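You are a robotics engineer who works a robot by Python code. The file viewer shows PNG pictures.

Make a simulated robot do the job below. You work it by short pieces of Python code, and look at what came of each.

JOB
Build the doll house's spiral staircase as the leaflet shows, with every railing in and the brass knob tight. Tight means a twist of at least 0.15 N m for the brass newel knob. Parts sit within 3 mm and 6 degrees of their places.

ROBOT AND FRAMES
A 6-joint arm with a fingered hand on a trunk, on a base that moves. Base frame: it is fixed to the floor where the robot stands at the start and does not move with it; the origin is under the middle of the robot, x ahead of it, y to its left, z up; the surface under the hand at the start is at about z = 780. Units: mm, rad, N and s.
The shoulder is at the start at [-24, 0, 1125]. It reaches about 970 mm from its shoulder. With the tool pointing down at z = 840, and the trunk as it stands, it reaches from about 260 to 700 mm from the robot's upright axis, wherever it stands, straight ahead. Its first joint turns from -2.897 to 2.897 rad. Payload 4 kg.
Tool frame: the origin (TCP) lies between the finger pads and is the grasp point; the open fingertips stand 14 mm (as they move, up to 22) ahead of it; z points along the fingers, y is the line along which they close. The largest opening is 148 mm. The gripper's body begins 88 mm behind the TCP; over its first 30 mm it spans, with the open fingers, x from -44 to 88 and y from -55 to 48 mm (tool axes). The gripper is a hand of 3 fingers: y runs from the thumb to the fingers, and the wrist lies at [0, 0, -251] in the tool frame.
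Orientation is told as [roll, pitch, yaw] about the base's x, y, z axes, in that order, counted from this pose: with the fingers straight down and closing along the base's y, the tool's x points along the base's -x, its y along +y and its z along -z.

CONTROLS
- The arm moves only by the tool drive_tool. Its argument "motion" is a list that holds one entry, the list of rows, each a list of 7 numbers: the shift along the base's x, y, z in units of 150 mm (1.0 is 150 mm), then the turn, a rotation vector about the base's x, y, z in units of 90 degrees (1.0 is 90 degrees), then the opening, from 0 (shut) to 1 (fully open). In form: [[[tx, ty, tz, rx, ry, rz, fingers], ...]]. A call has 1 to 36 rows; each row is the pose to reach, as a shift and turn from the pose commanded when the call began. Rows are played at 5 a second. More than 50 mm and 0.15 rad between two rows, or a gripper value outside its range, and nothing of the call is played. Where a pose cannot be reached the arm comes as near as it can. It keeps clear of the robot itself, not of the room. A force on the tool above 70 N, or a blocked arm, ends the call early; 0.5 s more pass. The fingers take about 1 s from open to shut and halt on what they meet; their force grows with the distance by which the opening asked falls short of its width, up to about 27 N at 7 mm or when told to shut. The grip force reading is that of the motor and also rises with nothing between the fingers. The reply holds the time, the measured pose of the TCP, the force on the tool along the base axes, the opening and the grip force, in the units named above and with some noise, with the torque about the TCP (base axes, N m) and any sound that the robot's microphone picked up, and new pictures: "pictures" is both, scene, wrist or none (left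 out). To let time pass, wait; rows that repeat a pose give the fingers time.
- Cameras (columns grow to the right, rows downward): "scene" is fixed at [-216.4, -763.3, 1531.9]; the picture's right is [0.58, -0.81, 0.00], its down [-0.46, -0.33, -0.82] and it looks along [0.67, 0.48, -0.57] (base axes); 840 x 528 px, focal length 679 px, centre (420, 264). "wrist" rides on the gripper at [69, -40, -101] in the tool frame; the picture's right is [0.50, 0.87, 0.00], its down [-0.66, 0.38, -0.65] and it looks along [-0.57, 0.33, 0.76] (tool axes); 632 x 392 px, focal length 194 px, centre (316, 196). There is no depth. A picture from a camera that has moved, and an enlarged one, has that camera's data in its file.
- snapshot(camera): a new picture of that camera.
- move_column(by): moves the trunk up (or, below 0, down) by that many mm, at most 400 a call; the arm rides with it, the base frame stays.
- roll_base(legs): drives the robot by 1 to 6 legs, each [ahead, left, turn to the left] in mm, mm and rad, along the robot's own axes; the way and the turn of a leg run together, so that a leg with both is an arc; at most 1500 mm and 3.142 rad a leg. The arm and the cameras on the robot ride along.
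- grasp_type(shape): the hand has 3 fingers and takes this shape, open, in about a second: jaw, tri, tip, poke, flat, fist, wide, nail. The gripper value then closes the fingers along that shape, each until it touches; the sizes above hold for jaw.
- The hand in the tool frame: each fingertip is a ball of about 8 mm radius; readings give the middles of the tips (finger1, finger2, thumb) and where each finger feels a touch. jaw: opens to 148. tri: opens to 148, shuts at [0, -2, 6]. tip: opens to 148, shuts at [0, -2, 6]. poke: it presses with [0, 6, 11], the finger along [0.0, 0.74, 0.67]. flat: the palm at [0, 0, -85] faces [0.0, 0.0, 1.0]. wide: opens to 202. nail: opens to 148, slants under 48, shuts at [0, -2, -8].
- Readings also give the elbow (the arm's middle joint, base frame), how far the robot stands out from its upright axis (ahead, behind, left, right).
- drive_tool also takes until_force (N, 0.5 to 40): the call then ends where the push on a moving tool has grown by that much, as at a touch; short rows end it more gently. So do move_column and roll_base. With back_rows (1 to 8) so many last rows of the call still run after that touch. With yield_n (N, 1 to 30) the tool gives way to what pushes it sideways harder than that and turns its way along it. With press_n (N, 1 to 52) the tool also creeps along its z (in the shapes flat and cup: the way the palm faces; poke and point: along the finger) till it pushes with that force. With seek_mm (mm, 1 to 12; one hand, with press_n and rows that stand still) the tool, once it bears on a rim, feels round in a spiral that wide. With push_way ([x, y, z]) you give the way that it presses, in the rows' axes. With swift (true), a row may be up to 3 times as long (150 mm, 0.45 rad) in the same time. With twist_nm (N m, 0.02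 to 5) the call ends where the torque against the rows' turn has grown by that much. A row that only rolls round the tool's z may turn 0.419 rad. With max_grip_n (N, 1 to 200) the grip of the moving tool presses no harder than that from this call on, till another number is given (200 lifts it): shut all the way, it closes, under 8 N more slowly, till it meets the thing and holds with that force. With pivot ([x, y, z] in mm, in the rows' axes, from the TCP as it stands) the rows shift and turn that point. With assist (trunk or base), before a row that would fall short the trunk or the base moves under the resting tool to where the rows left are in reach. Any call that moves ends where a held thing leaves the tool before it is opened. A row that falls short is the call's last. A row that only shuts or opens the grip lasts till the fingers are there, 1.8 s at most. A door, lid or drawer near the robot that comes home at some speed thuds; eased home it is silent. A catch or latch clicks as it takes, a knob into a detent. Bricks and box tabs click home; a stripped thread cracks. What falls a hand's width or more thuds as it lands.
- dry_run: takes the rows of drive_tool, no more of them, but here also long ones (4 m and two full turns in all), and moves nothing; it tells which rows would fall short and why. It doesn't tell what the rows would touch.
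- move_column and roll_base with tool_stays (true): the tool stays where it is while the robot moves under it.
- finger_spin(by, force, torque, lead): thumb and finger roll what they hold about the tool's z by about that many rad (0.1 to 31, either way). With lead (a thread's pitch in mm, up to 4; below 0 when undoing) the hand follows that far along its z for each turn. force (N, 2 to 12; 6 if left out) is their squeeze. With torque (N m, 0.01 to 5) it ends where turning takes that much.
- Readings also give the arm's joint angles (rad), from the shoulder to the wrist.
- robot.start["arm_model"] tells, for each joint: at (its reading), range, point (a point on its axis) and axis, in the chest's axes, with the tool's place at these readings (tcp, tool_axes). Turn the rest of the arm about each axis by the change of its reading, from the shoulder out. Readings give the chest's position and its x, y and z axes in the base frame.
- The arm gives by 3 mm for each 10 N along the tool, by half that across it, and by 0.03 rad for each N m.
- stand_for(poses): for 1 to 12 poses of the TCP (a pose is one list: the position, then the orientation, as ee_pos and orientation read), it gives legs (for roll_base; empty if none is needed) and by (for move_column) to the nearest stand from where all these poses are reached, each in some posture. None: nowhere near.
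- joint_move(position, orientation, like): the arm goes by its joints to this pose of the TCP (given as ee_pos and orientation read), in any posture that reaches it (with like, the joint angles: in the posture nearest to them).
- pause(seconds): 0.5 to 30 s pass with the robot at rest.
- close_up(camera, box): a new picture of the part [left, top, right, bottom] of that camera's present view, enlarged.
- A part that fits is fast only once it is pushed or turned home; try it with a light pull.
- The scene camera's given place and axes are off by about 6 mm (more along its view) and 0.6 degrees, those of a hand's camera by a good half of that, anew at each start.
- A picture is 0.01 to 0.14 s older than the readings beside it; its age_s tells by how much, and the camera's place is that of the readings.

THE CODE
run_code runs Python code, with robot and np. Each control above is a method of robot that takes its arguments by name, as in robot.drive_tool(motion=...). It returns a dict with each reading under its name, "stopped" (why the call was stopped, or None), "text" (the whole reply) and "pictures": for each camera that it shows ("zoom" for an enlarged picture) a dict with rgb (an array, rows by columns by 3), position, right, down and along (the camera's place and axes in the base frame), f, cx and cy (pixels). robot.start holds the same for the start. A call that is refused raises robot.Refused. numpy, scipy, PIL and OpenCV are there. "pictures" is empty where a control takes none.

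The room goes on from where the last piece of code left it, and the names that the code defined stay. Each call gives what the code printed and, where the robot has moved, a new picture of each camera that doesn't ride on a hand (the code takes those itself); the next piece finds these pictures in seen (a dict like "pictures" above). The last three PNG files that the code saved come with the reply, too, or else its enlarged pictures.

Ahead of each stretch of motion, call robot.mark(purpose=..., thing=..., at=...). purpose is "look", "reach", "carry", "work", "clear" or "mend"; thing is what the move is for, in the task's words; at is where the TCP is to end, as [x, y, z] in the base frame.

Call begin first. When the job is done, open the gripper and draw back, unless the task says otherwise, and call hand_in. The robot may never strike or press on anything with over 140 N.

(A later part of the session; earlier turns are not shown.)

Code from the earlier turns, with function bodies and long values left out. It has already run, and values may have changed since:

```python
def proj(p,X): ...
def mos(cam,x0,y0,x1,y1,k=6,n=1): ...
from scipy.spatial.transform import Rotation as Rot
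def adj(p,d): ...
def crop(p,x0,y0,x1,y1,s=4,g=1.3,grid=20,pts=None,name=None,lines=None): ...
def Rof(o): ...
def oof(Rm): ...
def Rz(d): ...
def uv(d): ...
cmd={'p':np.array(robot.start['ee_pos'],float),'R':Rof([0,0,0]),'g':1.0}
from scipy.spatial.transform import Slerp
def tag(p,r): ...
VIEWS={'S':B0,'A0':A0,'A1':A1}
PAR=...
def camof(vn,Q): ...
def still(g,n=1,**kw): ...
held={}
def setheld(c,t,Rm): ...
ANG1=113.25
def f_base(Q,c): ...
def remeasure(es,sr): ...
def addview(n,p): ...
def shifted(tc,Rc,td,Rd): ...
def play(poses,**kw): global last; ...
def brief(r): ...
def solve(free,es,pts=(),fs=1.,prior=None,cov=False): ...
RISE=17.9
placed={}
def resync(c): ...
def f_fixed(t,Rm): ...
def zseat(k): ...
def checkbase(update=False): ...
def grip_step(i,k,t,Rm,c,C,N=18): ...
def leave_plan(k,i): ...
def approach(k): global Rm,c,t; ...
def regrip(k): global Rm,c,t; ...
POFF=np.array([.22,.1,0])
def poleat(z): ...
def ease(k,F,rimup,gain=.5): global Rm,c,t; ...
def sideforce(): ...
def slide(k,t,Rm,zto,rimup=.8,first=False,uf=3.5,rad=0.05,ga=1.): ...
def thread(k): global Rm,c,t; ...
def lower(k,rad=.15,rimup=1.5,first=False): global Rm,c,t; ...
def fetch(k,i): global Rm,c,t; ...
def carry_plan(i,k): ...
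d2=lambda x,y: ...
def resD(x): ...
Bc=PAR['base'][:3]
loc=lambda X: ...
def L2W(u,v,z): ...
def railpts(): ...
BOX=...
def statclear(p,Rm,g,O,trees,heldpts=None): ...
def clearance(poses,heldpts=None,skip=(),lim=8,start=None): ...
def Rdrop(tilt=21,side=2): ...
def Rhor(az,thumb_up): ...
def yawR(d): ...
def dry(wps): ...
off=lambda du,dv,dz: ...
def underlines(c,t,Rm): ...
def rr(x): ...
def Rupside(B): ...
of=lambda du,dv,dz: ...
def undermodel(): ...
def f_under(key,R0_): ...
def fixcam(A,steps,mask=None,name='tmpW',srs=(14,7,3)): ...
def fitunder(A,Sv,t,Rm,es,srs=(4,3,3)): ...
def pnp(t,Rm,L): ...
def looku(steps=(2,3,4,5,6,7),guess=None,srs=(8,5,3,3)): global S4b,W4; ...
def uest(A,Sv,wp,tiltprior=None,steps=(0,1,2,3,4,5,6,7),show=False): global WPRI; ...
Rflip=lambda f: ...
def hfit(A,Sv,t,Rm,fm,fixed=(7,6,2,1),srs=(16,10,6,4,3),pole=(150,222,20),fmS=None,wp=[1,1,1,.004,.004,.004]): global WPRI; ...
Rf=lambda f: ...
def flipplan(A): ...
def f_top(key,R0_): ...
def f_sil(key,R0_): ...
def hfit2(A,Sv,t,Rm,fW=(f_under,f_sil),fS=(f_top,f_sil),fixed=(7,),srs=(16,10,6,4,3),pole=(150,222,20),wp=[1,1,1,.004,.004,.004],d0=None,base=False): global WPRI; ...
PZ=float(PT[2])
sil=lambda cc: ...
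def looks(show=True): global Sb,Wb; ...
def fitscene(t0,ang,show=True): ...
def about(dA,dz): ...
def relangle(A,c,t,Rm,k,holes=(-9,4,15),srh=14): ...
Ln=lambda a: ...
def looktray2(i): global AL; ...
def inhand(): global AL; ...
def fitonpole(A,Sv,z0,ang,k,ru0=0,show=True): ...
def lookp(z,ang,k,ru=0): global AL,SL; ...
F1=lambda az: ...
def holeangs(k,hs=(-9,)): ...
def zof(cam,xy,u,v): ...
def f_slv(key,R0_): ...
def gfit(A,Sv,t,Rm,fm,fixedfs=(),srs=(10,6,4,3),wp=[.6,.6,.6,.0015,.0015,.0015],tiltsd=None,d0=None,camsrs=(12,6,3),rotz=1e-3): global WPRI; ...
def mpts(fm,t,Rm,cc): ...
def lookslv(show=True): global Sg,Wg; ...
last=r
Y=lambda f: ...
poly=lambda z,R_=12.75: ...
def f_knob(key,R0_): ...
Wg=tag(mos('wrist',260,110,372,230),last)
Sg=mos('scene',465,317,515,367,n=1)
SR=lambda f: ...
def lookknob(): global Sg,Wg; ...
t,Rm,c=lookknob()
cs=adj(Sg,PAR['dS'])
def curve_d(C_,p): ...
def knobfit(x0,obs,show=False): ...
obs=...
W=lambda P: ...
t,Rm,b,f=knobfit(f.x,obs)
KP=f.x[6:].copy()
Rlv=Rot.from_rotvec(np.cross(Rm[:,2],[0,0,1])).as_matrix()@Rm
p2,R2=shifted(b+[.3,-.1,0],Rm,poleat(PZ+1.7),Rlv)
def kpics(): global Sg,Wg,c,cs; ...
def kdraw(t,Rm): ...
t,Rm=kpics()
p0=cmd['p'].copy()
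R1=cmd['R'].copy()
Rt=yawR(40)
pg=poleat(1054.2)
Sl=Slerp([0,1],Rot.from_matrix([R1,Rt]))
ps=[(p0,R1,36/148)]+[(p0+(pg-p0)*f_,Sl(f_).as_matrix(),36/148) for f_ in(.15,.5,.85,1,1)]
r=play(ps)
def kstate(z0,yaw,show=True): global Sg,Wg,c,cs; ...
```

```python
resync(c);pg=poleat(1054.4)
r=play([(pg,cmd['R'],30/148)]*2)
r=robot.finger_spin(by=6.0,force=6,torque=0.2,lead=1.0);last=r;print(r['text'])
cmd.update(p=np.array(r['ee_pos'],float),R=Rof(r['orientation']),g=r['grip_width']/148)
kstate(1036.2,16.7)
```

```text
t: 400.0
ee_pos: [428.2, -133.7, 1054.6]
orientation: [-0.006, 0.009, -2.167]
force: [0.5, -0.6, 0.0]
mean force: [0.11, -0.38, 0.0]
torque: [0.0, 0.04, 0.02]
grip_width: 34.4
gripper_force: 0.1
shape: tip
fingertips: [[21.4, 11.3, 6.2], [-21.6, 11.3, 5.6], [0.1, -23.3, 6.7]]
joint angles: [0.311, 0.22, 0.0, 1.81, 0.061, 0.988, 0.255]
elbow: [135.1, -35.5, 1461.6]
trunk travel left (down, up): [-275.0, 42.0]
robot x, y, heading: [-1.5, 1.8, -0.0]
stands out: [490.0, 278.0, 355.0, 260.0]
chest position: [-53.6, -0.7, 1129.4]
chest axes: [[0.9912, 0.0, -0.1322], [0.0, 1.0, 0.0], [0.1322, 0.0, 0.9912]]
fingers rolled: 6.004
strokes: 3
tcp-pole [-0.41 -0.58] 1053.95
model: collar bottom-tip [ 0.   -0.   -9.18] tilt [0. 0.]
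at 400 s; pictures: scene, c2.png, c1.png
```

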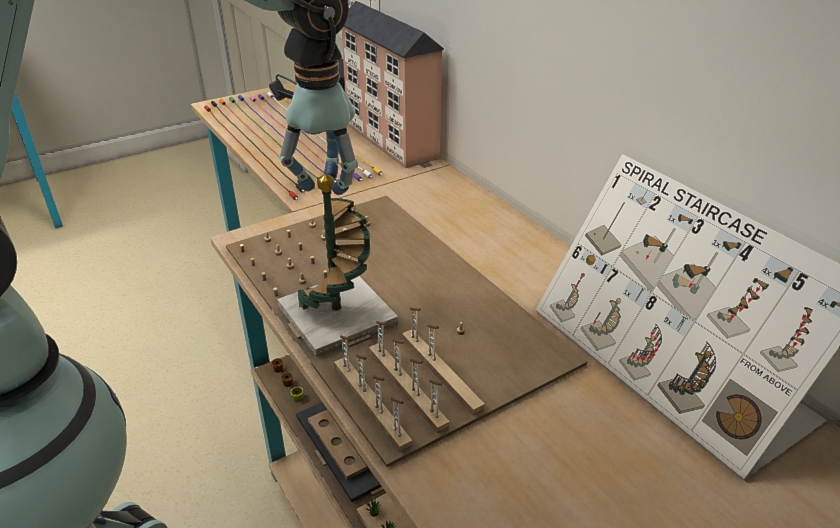

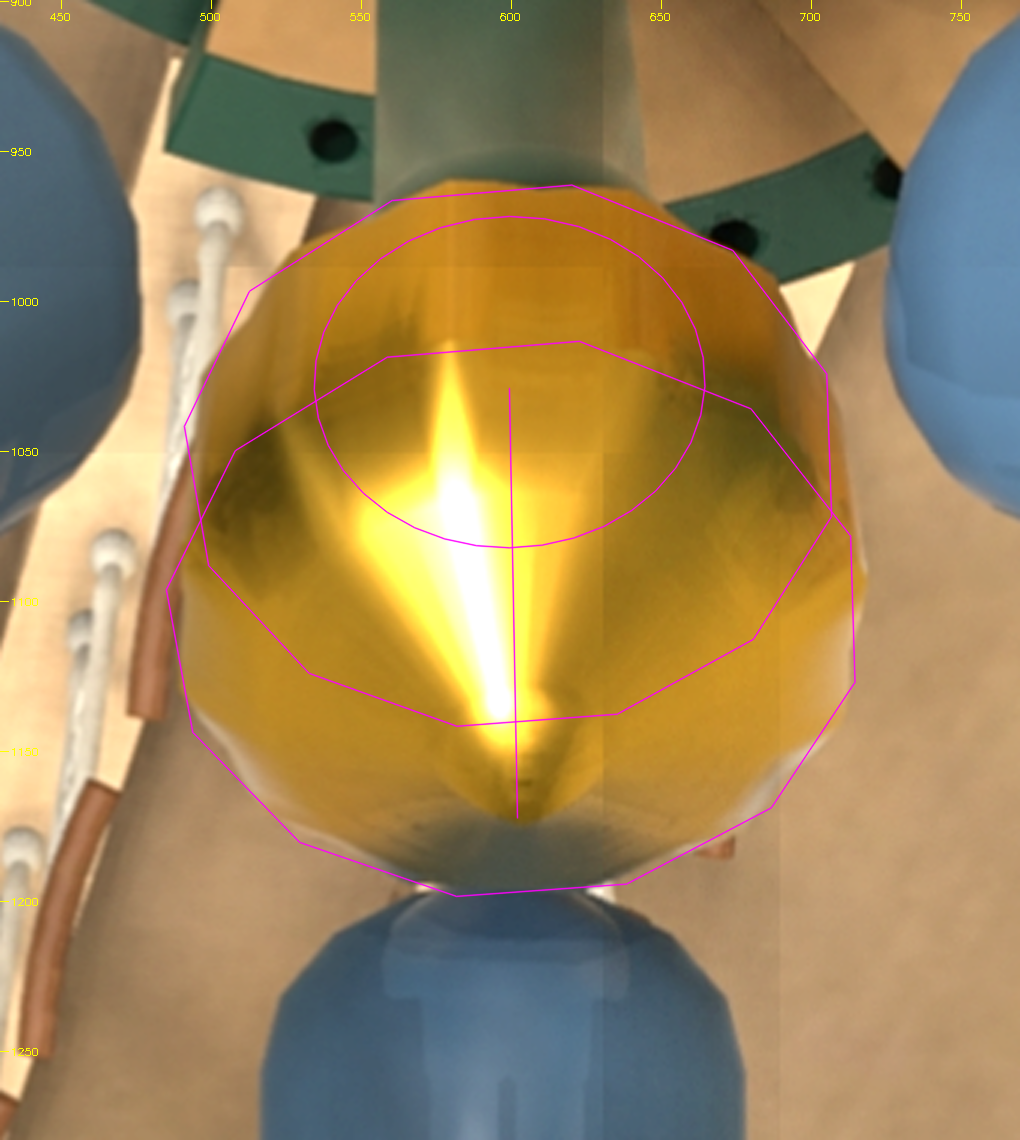

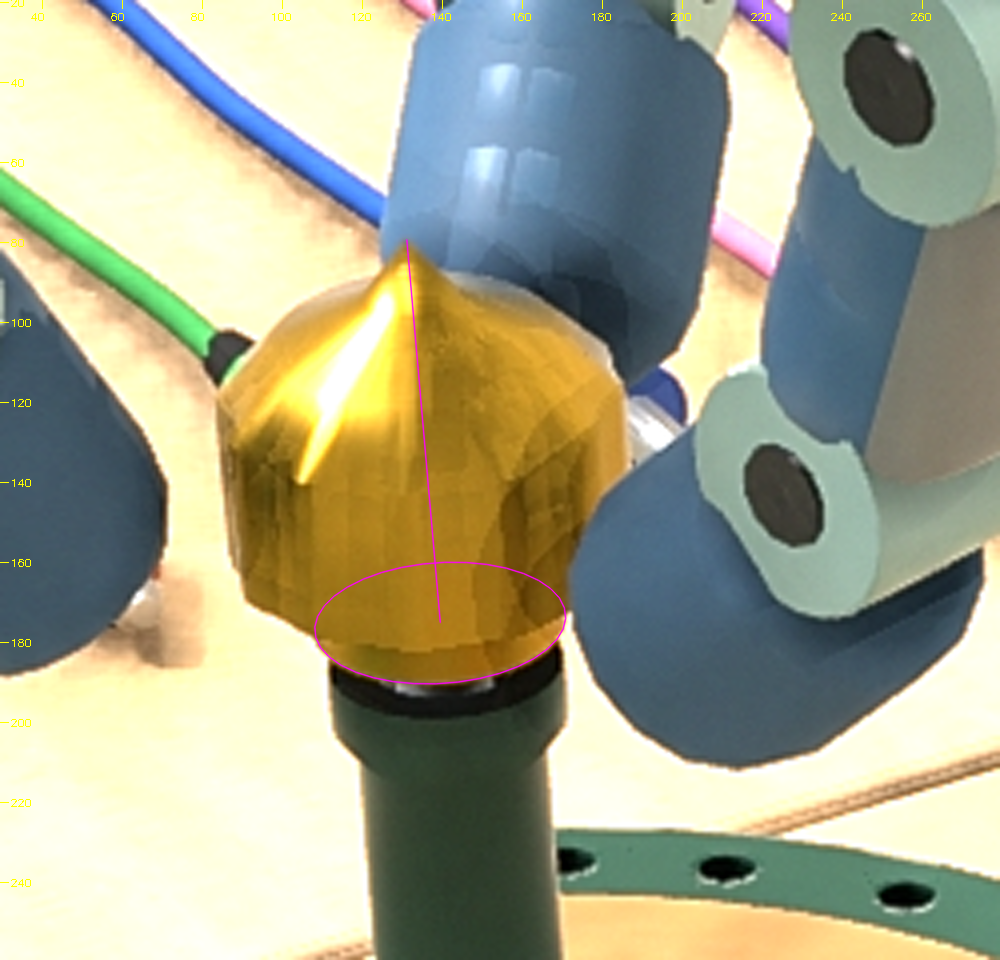

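```python
r=robot.finger_spin(by=22.0,force=6,torque=0.08,lead=1.0);last=r;print(r['text'])
cmd.update(p=np.array(r['ee_pos'],float),R=Rof(r['orientation']),g=r['grip_width']/148)
kstate(1033.4,16.7)
```

```text
t: 460.2
ee_pos: [428.7, -135.6, 1050.1]
orientation: [-0.012, 0.007, 1.838]
force: [0.3, 0.0, -0.4]
mean force: [0.08, -0.11, -0.16]
torque: [0.02, 0.01, -0.01]
grip_width: 30.7
gripper_force: 0.0
shape: tip
fingertips: [[19.7, 11.2, 6.6], [-21.1, 11.6, 5.4], [0.5, -23.7, 5.9]]
joint angles: [0.307, 0.218, 0.0, 1.827, 0.051, 0.956, 2.539]
elbow: [136.1, -35.2, 1463.7]
trunk travel left (down, up): [-275.0, 42.0]
robot x, y, heading: [-1.5, 1.8, -0.0]
stands out: [507.0, 278.0, 355.0, 260.0]
chest position: [-53.6, -0.7, 1129.4]
chest axes: [[0.9912, 0.0, -0.1322], [0.0, 1.0, 0.0], [0.1322, 0.0, 0.9912]]
fingers rolled: 17.977
strokes: 7
tcp-pole [ 1.16 -1.09] 1049.55
model: collar bottom-tip [  0.    -0.   -11.98] tilt [0. 0.]
at 460 s; pictures: scene, c2.png, c1.png
```

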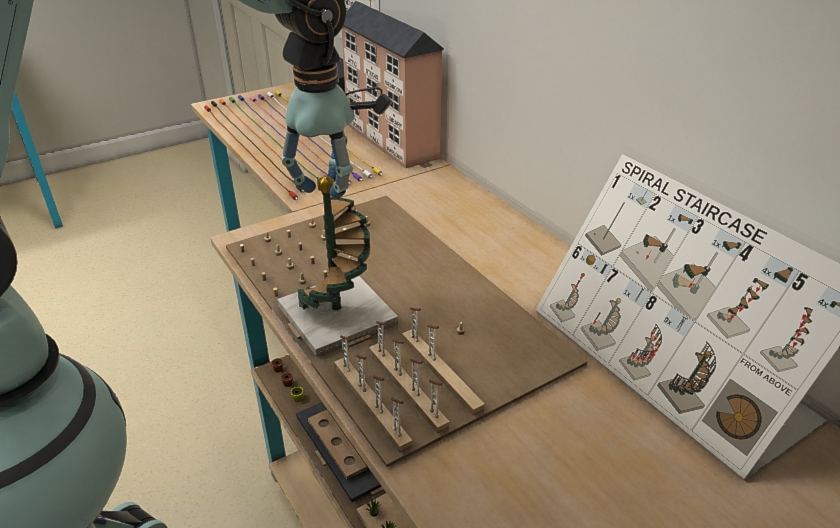

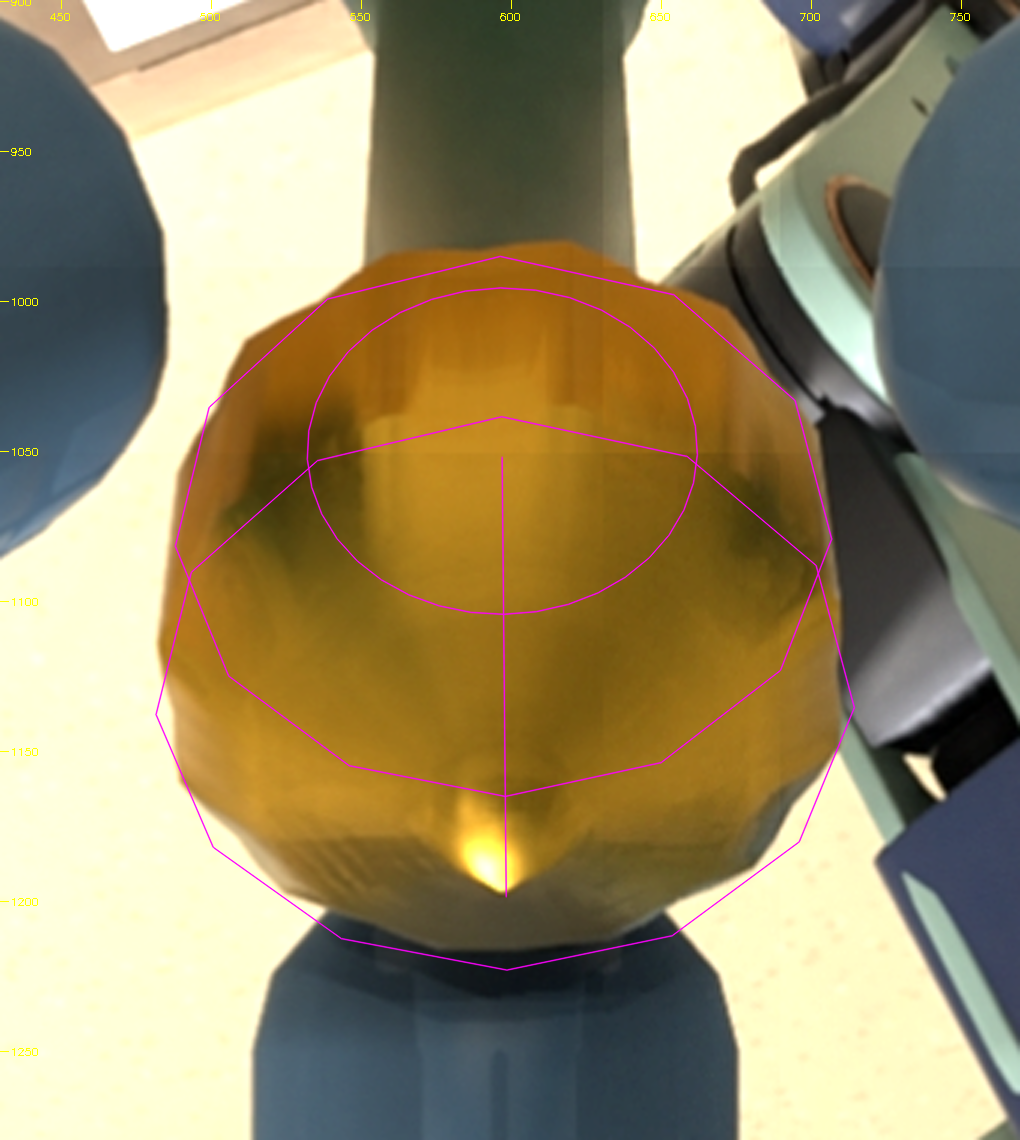

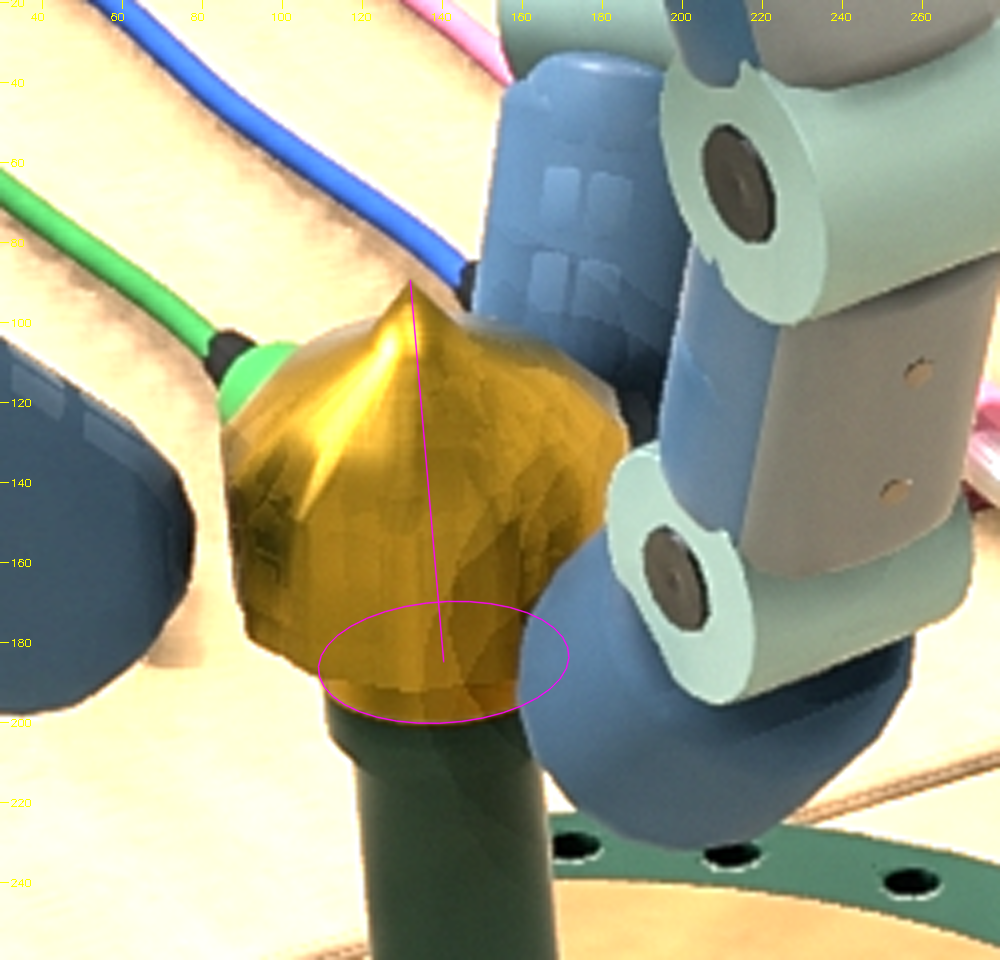

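```python
print(r.get('stopped'),[k for k in r if k not in('pictures','text')])
resync(c);p0=cmd['p'].copy();R1=cmd['R'].copy();psi=np.degrees(oof(R1)[2])-360;print(psi)
pg=poleat(1050.3);Rt=yawR(psi+60)
ps=[(p0,Rot.from_rotvec(-R1[:,2]*np.radians(a)).as_matrix()@R1,32/148) for a in(12,34,52)]+[(pg,Rt,32/148)]*3
r=play(ps);print(brief(r))
r=still(0,1,max_grip_n=20);print(brief(r),r['fingertips'],r.get('touch'))
r=still(0,3);print(brief(r))
ps=[(pg,yawR(psi+60-a),0) for a in np.arange(2,61,2.)]
r=play(ps,twist_nm=0.21);print(r['text']);print('turned',psi+60-(np.degrees(r['orientation'][2])%360-360))
```

```text
None ['stopped', 't', 'ee_pos', 'orientation', 'force', 'mean force', 'torque', 'grip_width', 'gripper_force', 'shape', 'fingertips', 'joint angles', 'elbow', 'trunk travel left (down, up)', 'robot x, y, heading', 'stands out', 'chest position', 'chest axes', 'fingers rolled', 'strokes']
-254.34197298984995
t=461.6 ee_pos=[427.1, -132.6, 1050.5] force=[-0.5, -0.3, -0.3] mean force=[-0.47, 0.05, 0.22] torque=[-0.02, 0.01, -0.01] grip_width=30.7 gripper_force=0.2
t=462.8 ee_pos=[426.9, -133.2, 1048.5] force=[0.2, 0.1, 0.5] mean force=[0.03, 0.14, 0.44] torque=[0.03, -0.01, -0.04] grip_width=19.9 gripper_force=13.9 [[16.4, 8.8, 6.1], [-14.9, 8.9, 5.2], [-0.3, -17.2, 5.0]] [[10.1, 7.2, 5.4], [-9.8, 6.8, 4.6], [-0.7, -11.7, 4.9]]
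t=463.5 ee_pos=[426.9, -133.2, 1048.6] force=[-0.2, 0.1, 0.4] mean force=[-0.05, 0.72, -0.23] torque=[0.0, 0.04, -0.01] grip_width=19.9 gripper_force=13.5
t: 469.9
ee_pos: [426.8, -133.6, 1048.6]
orientation: [-0.002, -0.002, 1.832]
force: [1.9, 1.3, 0.3]
torque: [-0.01, -0.02, 0.05]
grip_width: 19.8
gripper_force: 19.9
shape: tip
fingertips: [[15.1, 8.9, 5.6], [-15.5, 7.6, 4.6], [-0.3, -17.2, 5.0]]
touch: [[11.2, 5.6, 6.0], [-9.8, 5.7, 5.2], [0.4, -12.3, 5.0]]
joint angles: [0.305, 0.222, 0.0, 1.82, 0.051, 0.972, 2.546]
elbow: [135.6, -35.9, 1463.7]
joints allow a turn about the tool's z of: [0.349, -5.411]
trunk travel left (down, up): [-275.0, 42.0]
robot x, y, heading: [-1.5, 1.8, -0.0]
stands out: [507.0, 278.0, 355.0, 260.0]
chest position: [-53.0, -0.7, 1129.4]
chest axes: [[0.9912, 0.0, -0.1327], [0.0, 1.0, 0.0], [0.1327, 0.0, 0.9912]]
turned 60.69215894218323
at 470 s; pictures: scene
```

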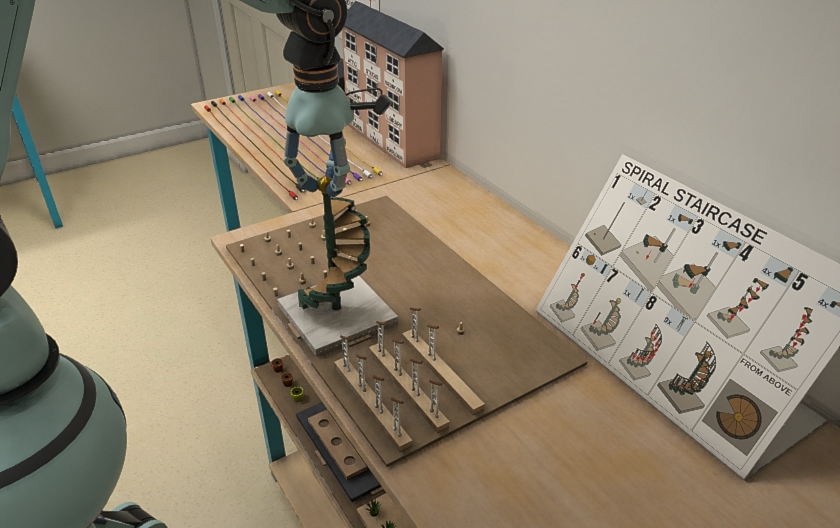

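```python
p0=cmd['p'].copy();R1=cmd['R'].copy()
ps=[(p0,R1,31/148)]+[(p0,Rot.from_rotvec(-R1[:,2]*np.radians(a)).as_matrix()@R1,31/148) for a in(10,32,55,78,101,124,147,168,180,180)]
r=play(ps);print(brief(r))
kstate(1033.3,16.7);print(np.degrees(oof(cmd['R'])))
placed[9]=fitscene(poleat(zseat(9)),22.7,show=False)
```

```text
t=472.9 ee_pos=[427.3, -134.1, 1049.7] force=[0.2, 0.5, -0.6] torque=[0.0, -0.02, 0.01] grip_width=29.1 gripper_force=0.1
tcp-pole [-0.82 -0.73] 1049.77
model: collar bottom-tip [  0.    -0.   -12.08] tilt [0. 0.]
[  0.           0.         -74.34197299]
  tmpS f_step 86/88 rms 0.22;
 z 987.42 ang 21.28 rimup 0.07 roll 0.17 [-0.04  0.04]
at 473 s; pictures: scene, c2.png, c1.png
```

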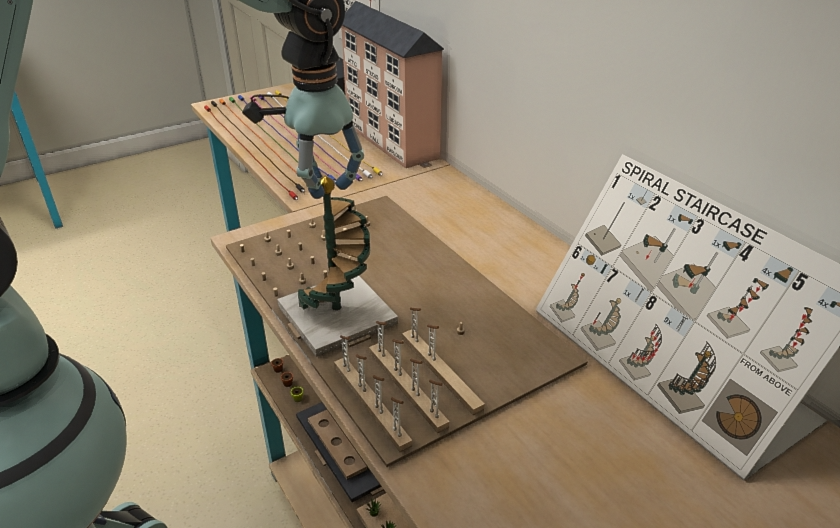

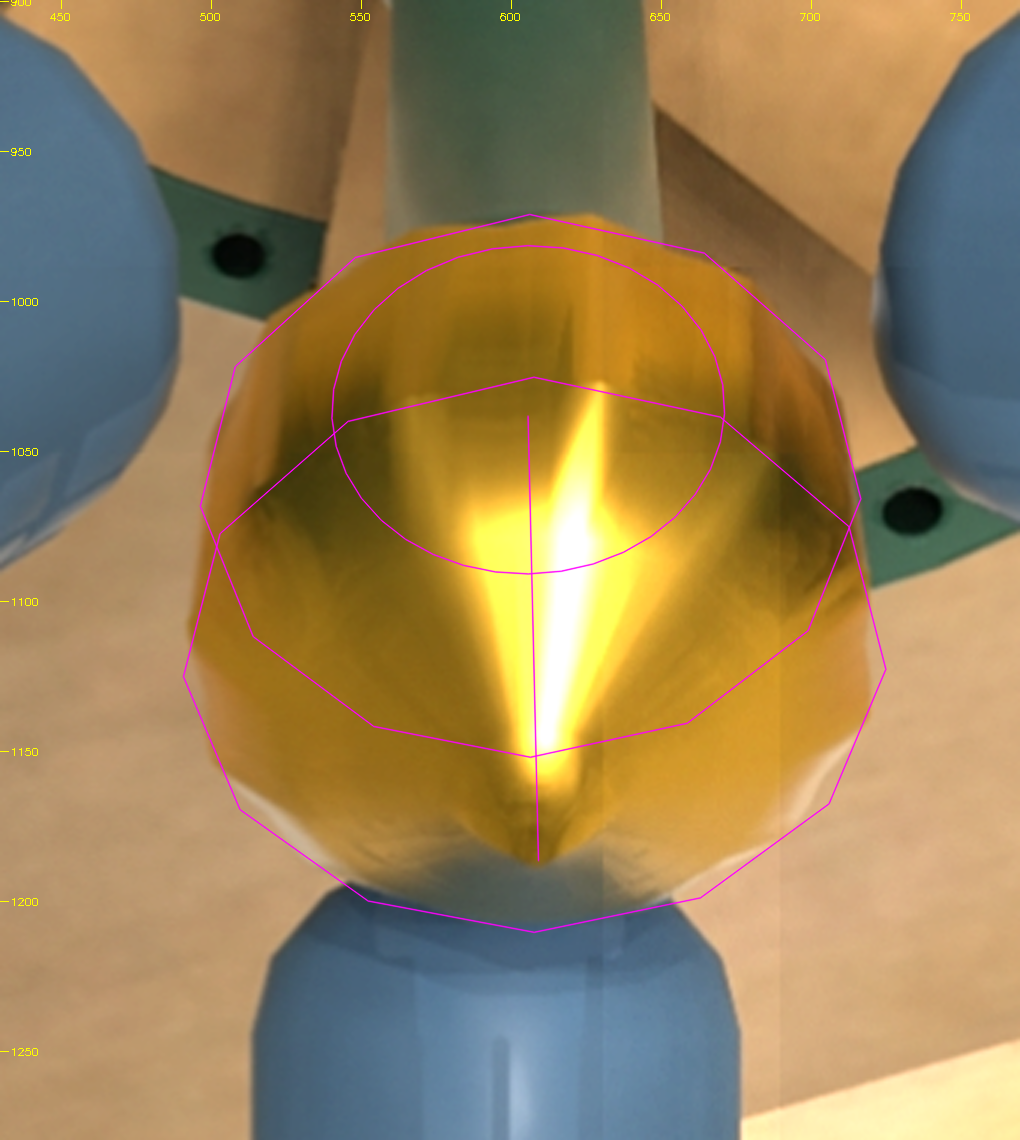

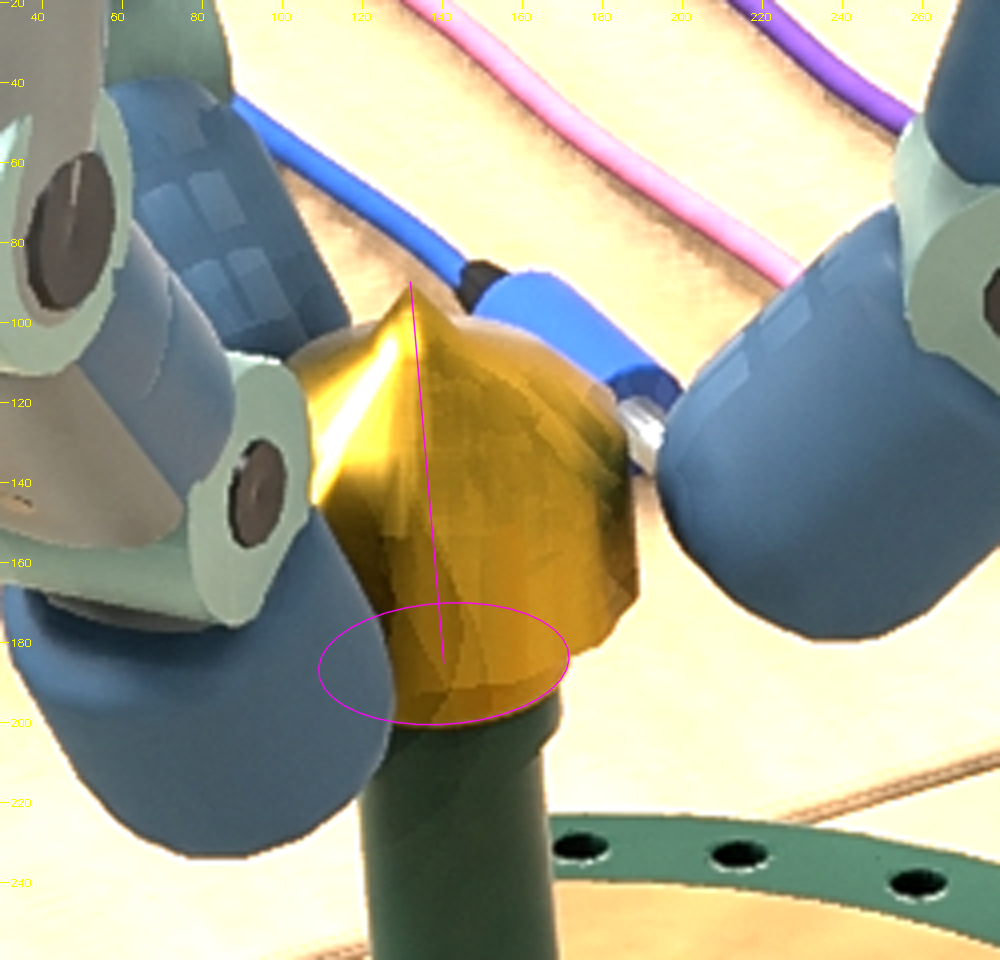

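```python
resync(c);psi=np.degrees(oof(cmd['R'])[2]);pg=poleat(1050.0)
r=play([(pg,yawR(psi),28/148)]*1+[(pg,yawR(psi),0)],max_grip_n=22);print(brief(r),r['fingertips'],r.get('touch'))
ps=[(pg,yawR(psi-a),0) for a in np.arange(2.5,90.1,2.5)]
r=play(ps,twist_nm=0.2);print(brief(r),r['fingertips'],r.get('touch'));print('turned',psi-((np.degrees(r['orientation'][2])-60)%360-300))
placed[9]=fitscene(poleat(zseat(9)),21.3,show=True)
```

```text
t=474.4 ee_pos=[426.7, -132.4, 1051.9] force=[-1.3, -0.9, -0.3] torque=[-0.01, 0.03, 0.0] grip_width=20.6 gripper_force=15.4 [[14.8, 8.2, 4.8], [-15.8, 8.3, 5.8], [0.2, -16.5, 5.7]] [[10.2, 6.3, 5.8], [-11.4, 7.5, 5.6], [0.0, -11.9, 5.6]]
t=482.1 ee_pos=[428.7, -132.1, 1049.6] force=[-2.2, 1.5, -0.4] torque=[-0.02, 0.03, 0.07] grip_width=20.1 gripper_force=21.6 [[14.1, 8.3, 5.3], [-15.8, 8.3, 5.8], [0.2, -15.9, 4.6]] [[10.5, 7.2, 5.3], [-10.2, 7.9, 5.9], [-0.6, -12.3, 4.9]]
turned 90.41354845139448
  tmpS f_step 86/88 rms 0.25;
 z 987.38 ang 20.36 rimup 0.01 roll 0.09 [-0.01  0.01]
at 482 s; pictures: scene, c2.png
```

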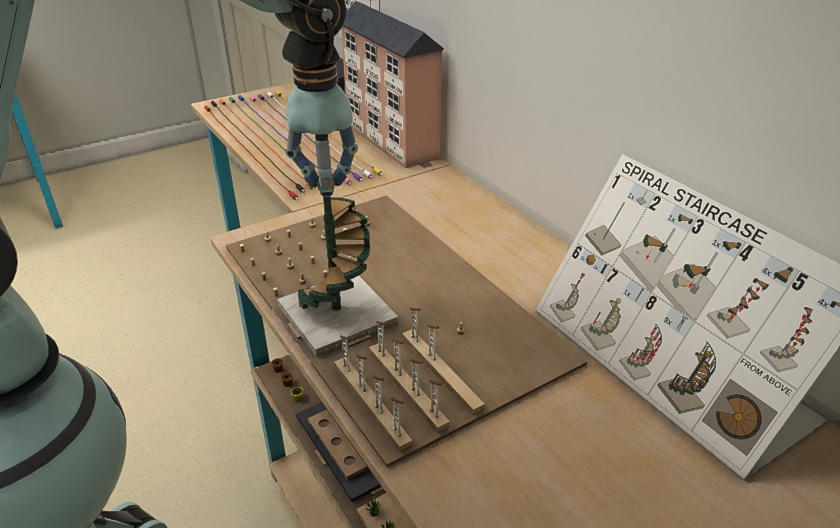

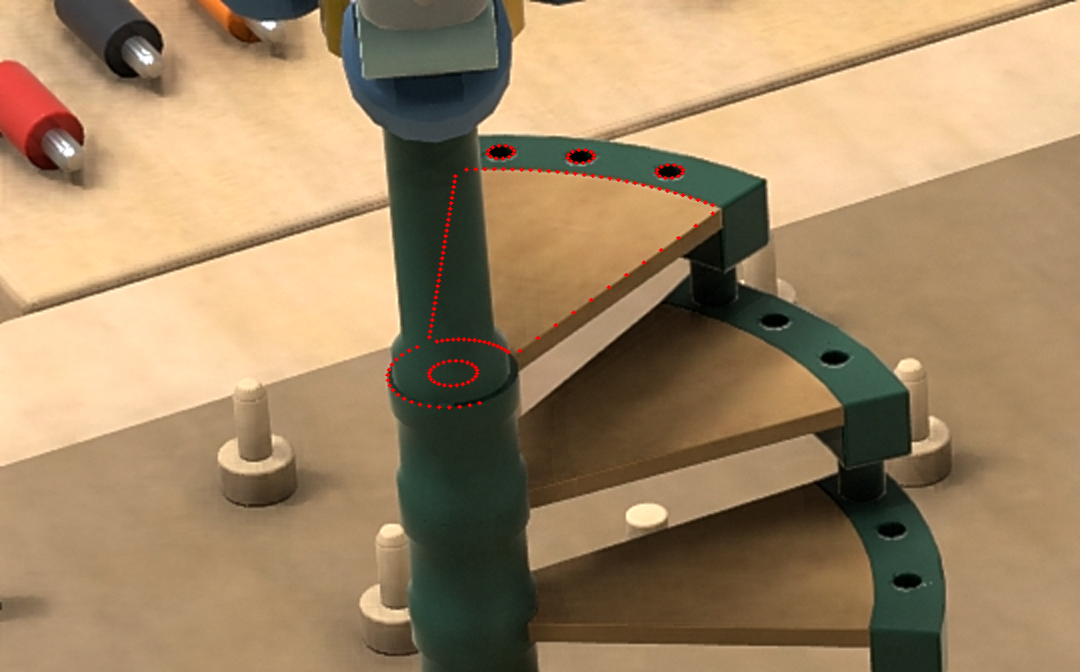

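```python
psi=psi-90
ps=[(pg,yawR(psi-a),0) for a in np.arange(4,104.1,4)]
r=play(ps,twist_nm=0.14);print(brief(r),r['fingertips'],r.get('touch'));print('turned',psi-((np.degrees(r['orientation'][2])-60)%360-300))
print([robot.snapshot(camera='wrist').get('torque') for _ in range(2)])
placed[9]=fitscene(poleat(zseat(9)),20,show=True)
```

```text
STOP stopped in row 26: the torque grew by the amount asked; the commanded  t=489.7 ee_pos=[428.4, -133.8, 1049.1] force=[-0.9, -1.8, 0.7] torque=[0.02, -0.09, 0.12] grip_width=20.0 gripper_force=21.9 [[14.0, 9.1, 5.1], [-14.4, 10.9, 5.1], [0.0, -15.9, 5.2]] [[9.6, 6.0, 4.8], [-11.1, 7.7, 5.6], [-0.5, -12.1, 6.8]]
turned 97.02485002975499
[None, None]
  tmpS f_step 89/91 rms 0.38;
 z 987.11 ang 19.65 rimup -0.04 roll 0.15 [-0.25  0.26]
at 490 s; pictures: scene, c2.png
```

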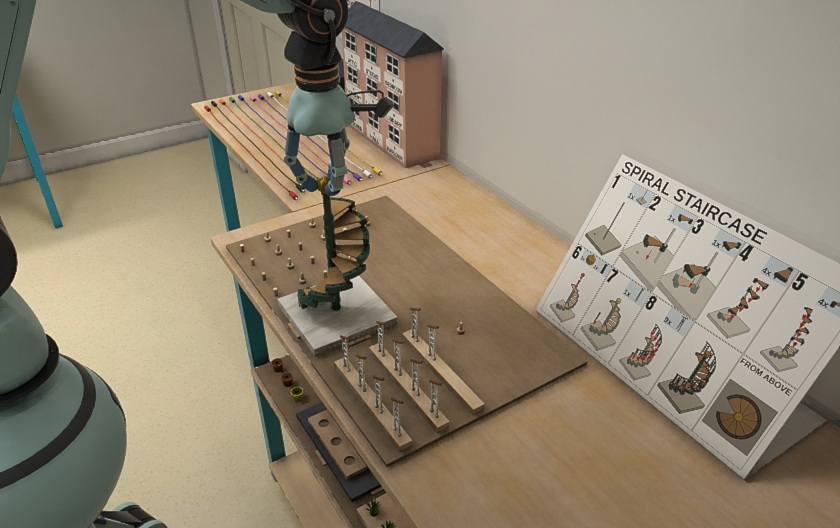

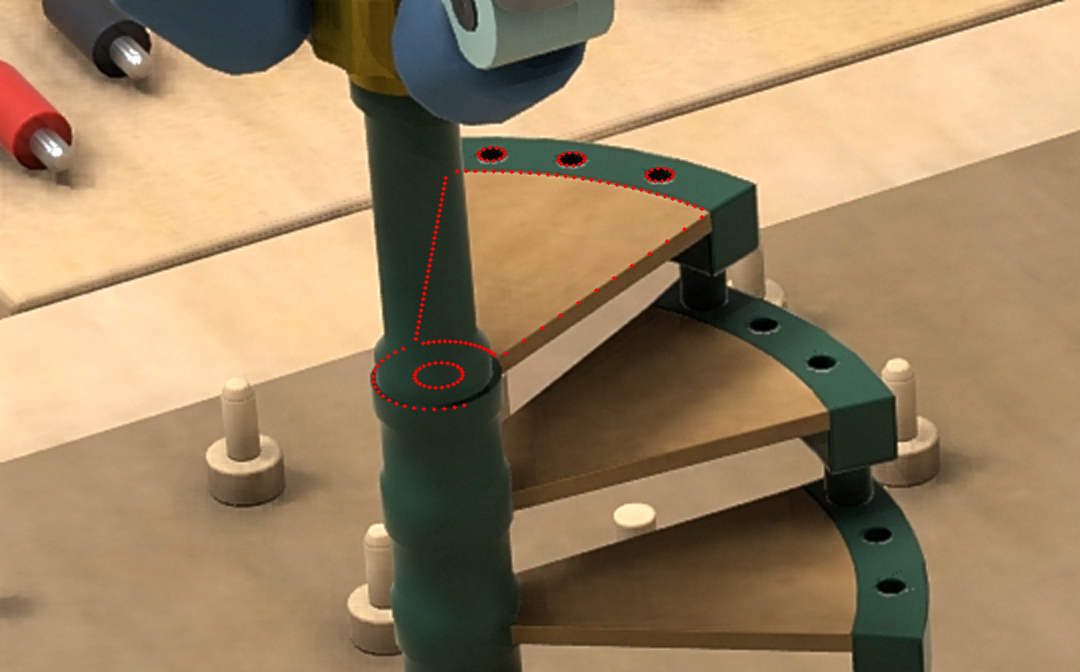

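```python
cmd.update(R=Rof(last['orientation']));p0=cmd['p'].copy();R1=cmd['R'].copy();psi=(np.degrees(last['orientation'][2])-60)%360-300
ps=[(p0,R1,30/148)]+[(p0,Rot.from_rotvec(-R1[:,2]*np.radians(a)).as_matrix()@R1,30/148) for a in(10,32,55,78,101,124,143)]+[(pg,yawR(psi+150),30/148)]*2
r=play(ps);print(brief(r));psi+=150
print(checkbase() if 'checkbase' in globals() else '')
r=play([(pg,yawR(psi),0)],max_grip_n=26);print(brief(r),r['fingertips'],r.get('touch'))
ps=[(pg,yawR(psi-a),0) for a in np.arange(4,144.1,4)]
r=play(ps,twist_nm=0.22);print(brief(r),r['fingertips'],r.get('touch'));print('turned',psi-((np.degrees(r['orientation'][2])-60)%360-300))
placed[9]=fitscene(poleat(zseat(9)),19.5,show=True)
```

```text
t=492.9 ee_pos=[426.2, -133.5, 1051.2] force=[0.0, -0.5, -0.1] torque=[0.02, 0.01, 0.01] grip_width=29.9 gripper_force=0.0
  tmpS f_base 76/77 rms 0.23;  tmpS f_pole 0/0 rms 0.00;
 base shift [-0.68  0.08  0.   -0.84  0.  ]
None
t=493.9 ee_pos=[426.5, -132.7, 1050.0] force=[-0.9, 0.2, 0.7] mean force=[0.12, -0.03, 0.01] torque=[0.03, 0.01, 0.0] grip_width=21.1 gripper_force=26.0 [[14.8, 10.8, 5.3], [-15.0, 8.4, 4.9], [0.5, -17.1, 5.2]] [[11.3, 7.5, 5.1], [-9.6, 5.8, 4.6], [-0.2, -12.5, 4.6]]
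STOP stopped in row 6: the torque grew by the amount asked; the commanded p t=495.8 ee_pos=[426.4, -134.0, 1049.0] force=[-1.0, -2.5, 0.2] torque=[0.04, 0.0, 0.22] grip_width=20.7 gripper_force=25.9 [[17.2, 6.4, 6.3], [-11.1, 9.6, 4.4], [0.5, -17.1, 5.2]] [[13.1, 5.0, 5.4], [-8.5, 7.7, 4.7], [0.9, -12.6, 5.4]]
turned 17.922610903041488
  tmpS f_step 83/90 rms 0.36;
 z 987.53 ang 19.89 rimup -0.23 roll 0.21 [-0.24  0.25]
at 496 s; pictures: scene, c2.png
```

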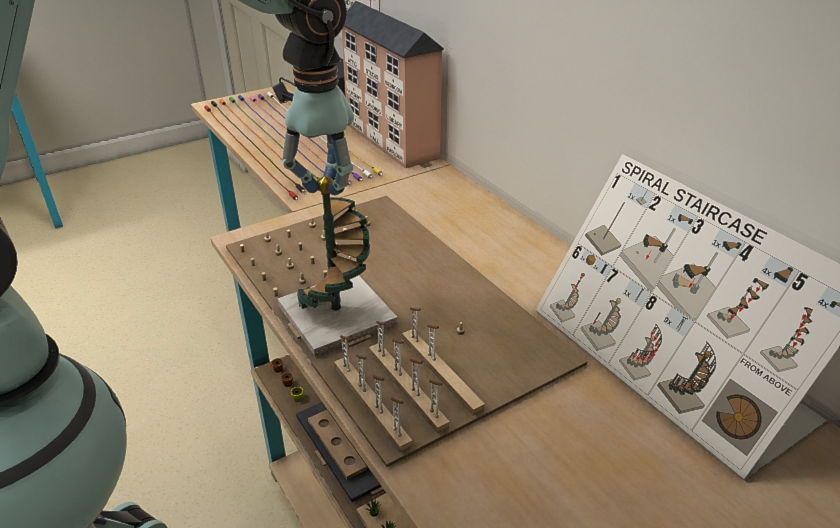

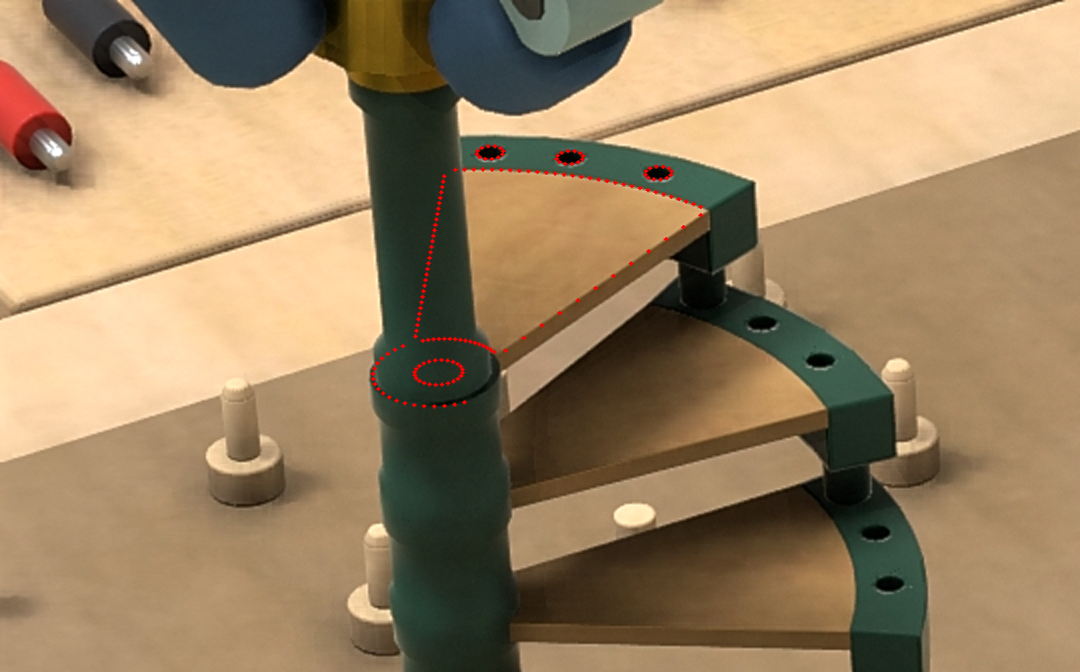

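```python
psi2=np.degrees(oof(cmd['R'])[2]);psi2=(psi2-60)%360-300;print(psi2,psi)
ps=[(cmd['p'].copy(),yawR(psi2-a),0) for a in np.arange(1.5,24.1,1.5)]
r=play(ps,twist_nm=0.08);print(brief(r),r['fingertips'],r.get('touch'),r.get('sound'));print('turned',psi2-((np.degrees(r['orientation'][2])-60)%360-300))
print(r['text'][-300:])
```

```text
-129.17937189895915 -111.27937189895914
STOP stopped in row 12: the torque grew by the amount asked; the commanded  t=499.8 ee_pos=[426.5, -133.9, 1048.9] force=[-1.1, -1.0, -0.3] torque=[0.05, -0.01, 0.26] grip_width=20.6 gripper_force=26.5 [[14.7, 9.1, 4.8], [-14.8, 7.3, 4.7], [0.5, -17.1, 5.2]] [[11.4, 7.8, 4.6], [-10.1, 3.5, 5.1], [0.7, -12.5, 4.4]] None
turned 14.976809355955965
ot x, y, heading: [-1.5, 1.8, -0.0]
stands out: [487.0, 278.0, 354.0, 260.0]
chest position: [-53.6, -0.9, 1129.4]
chest axes: [[0.9912, 0.0001, -0.1322], [0.0, 1.0, 0.0002], [0.1322, -0.0002, 0.9912]]
stopped in row 12: the torque grew by the amount asked; the commanded pose is now the measured one
at 500 s; pictures: scene
```

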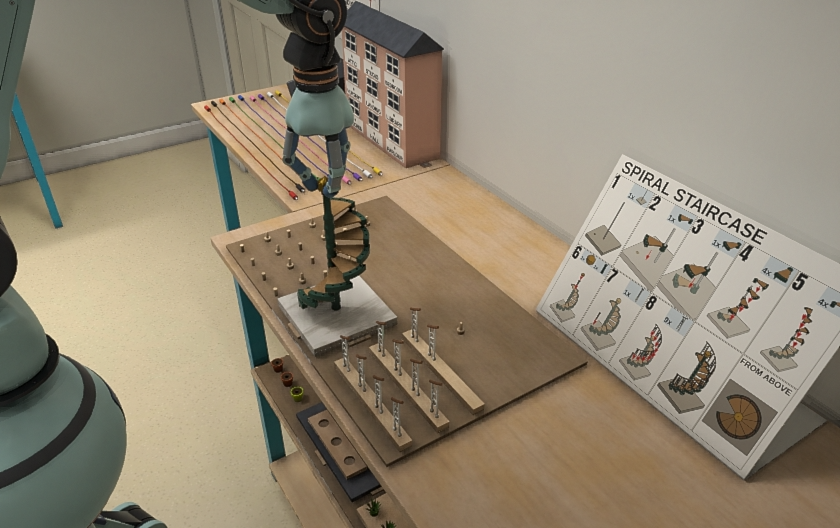

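```python
cmd.update(p=np.array(last['ee_pos'],float),R=Rof(last['orientation']))
robot.mark(purpose='clear',thing='brass knob',at=list(map(float,cmd['p'])))
r=still(36/148,2);print(brief(r))
WA=tag(mos('wrist',180,0,460,230),last);SA=mos('scene',270,170,400,360,n=2)
print(POFF,ANG1,RISE,Bc,BOX)
checkbase()
crop(SA,0,0,780,1140,s=1,g=1.6,grid=100,name='c1.png');crop(WA,200,0,1480,1380,s=1,g=1.5,grid=100,name='c2.png');
```

```text
t=501.0 ee_pos=[426.6, -133.5, 1049.0] force=[-0.2, -0.3, 0.0] mean force=[-0.44, -0.45, -0.01] torque=[-0.03, 0.02, -0.01] grip_width=36.9 gripper_force=0.0
[0.22 0.1  0.  ] 113.25 17.9 [ 427.7863167  -133.64101565  808.42659514] {'base': ([-75.5, -75.5, 780], [75.5, 75.5, 808.4]), 'mat': ([-95, -400, 700], [400, 400, 788.8]), 'table': ([-110, -900, 740], [600, 420, 782]), 'rack1': ([-61.7, -310, 780], [-42, -111.7, 803.5]), 'rack2': ([0, -310, 780], [20.2, -111.7, 803.5]), 'rack3': ([62, -310, 780], [82, -111.7, 803.5])}
  tmpS f_base 75/77 rms 0.21;  tmpS f_pole 1/2 rms 0.79;
 base shift [-0.59  0.15  0.   -0.96  0.  ]
at 501 s; pictures: scene, c1.png, c2.png
```

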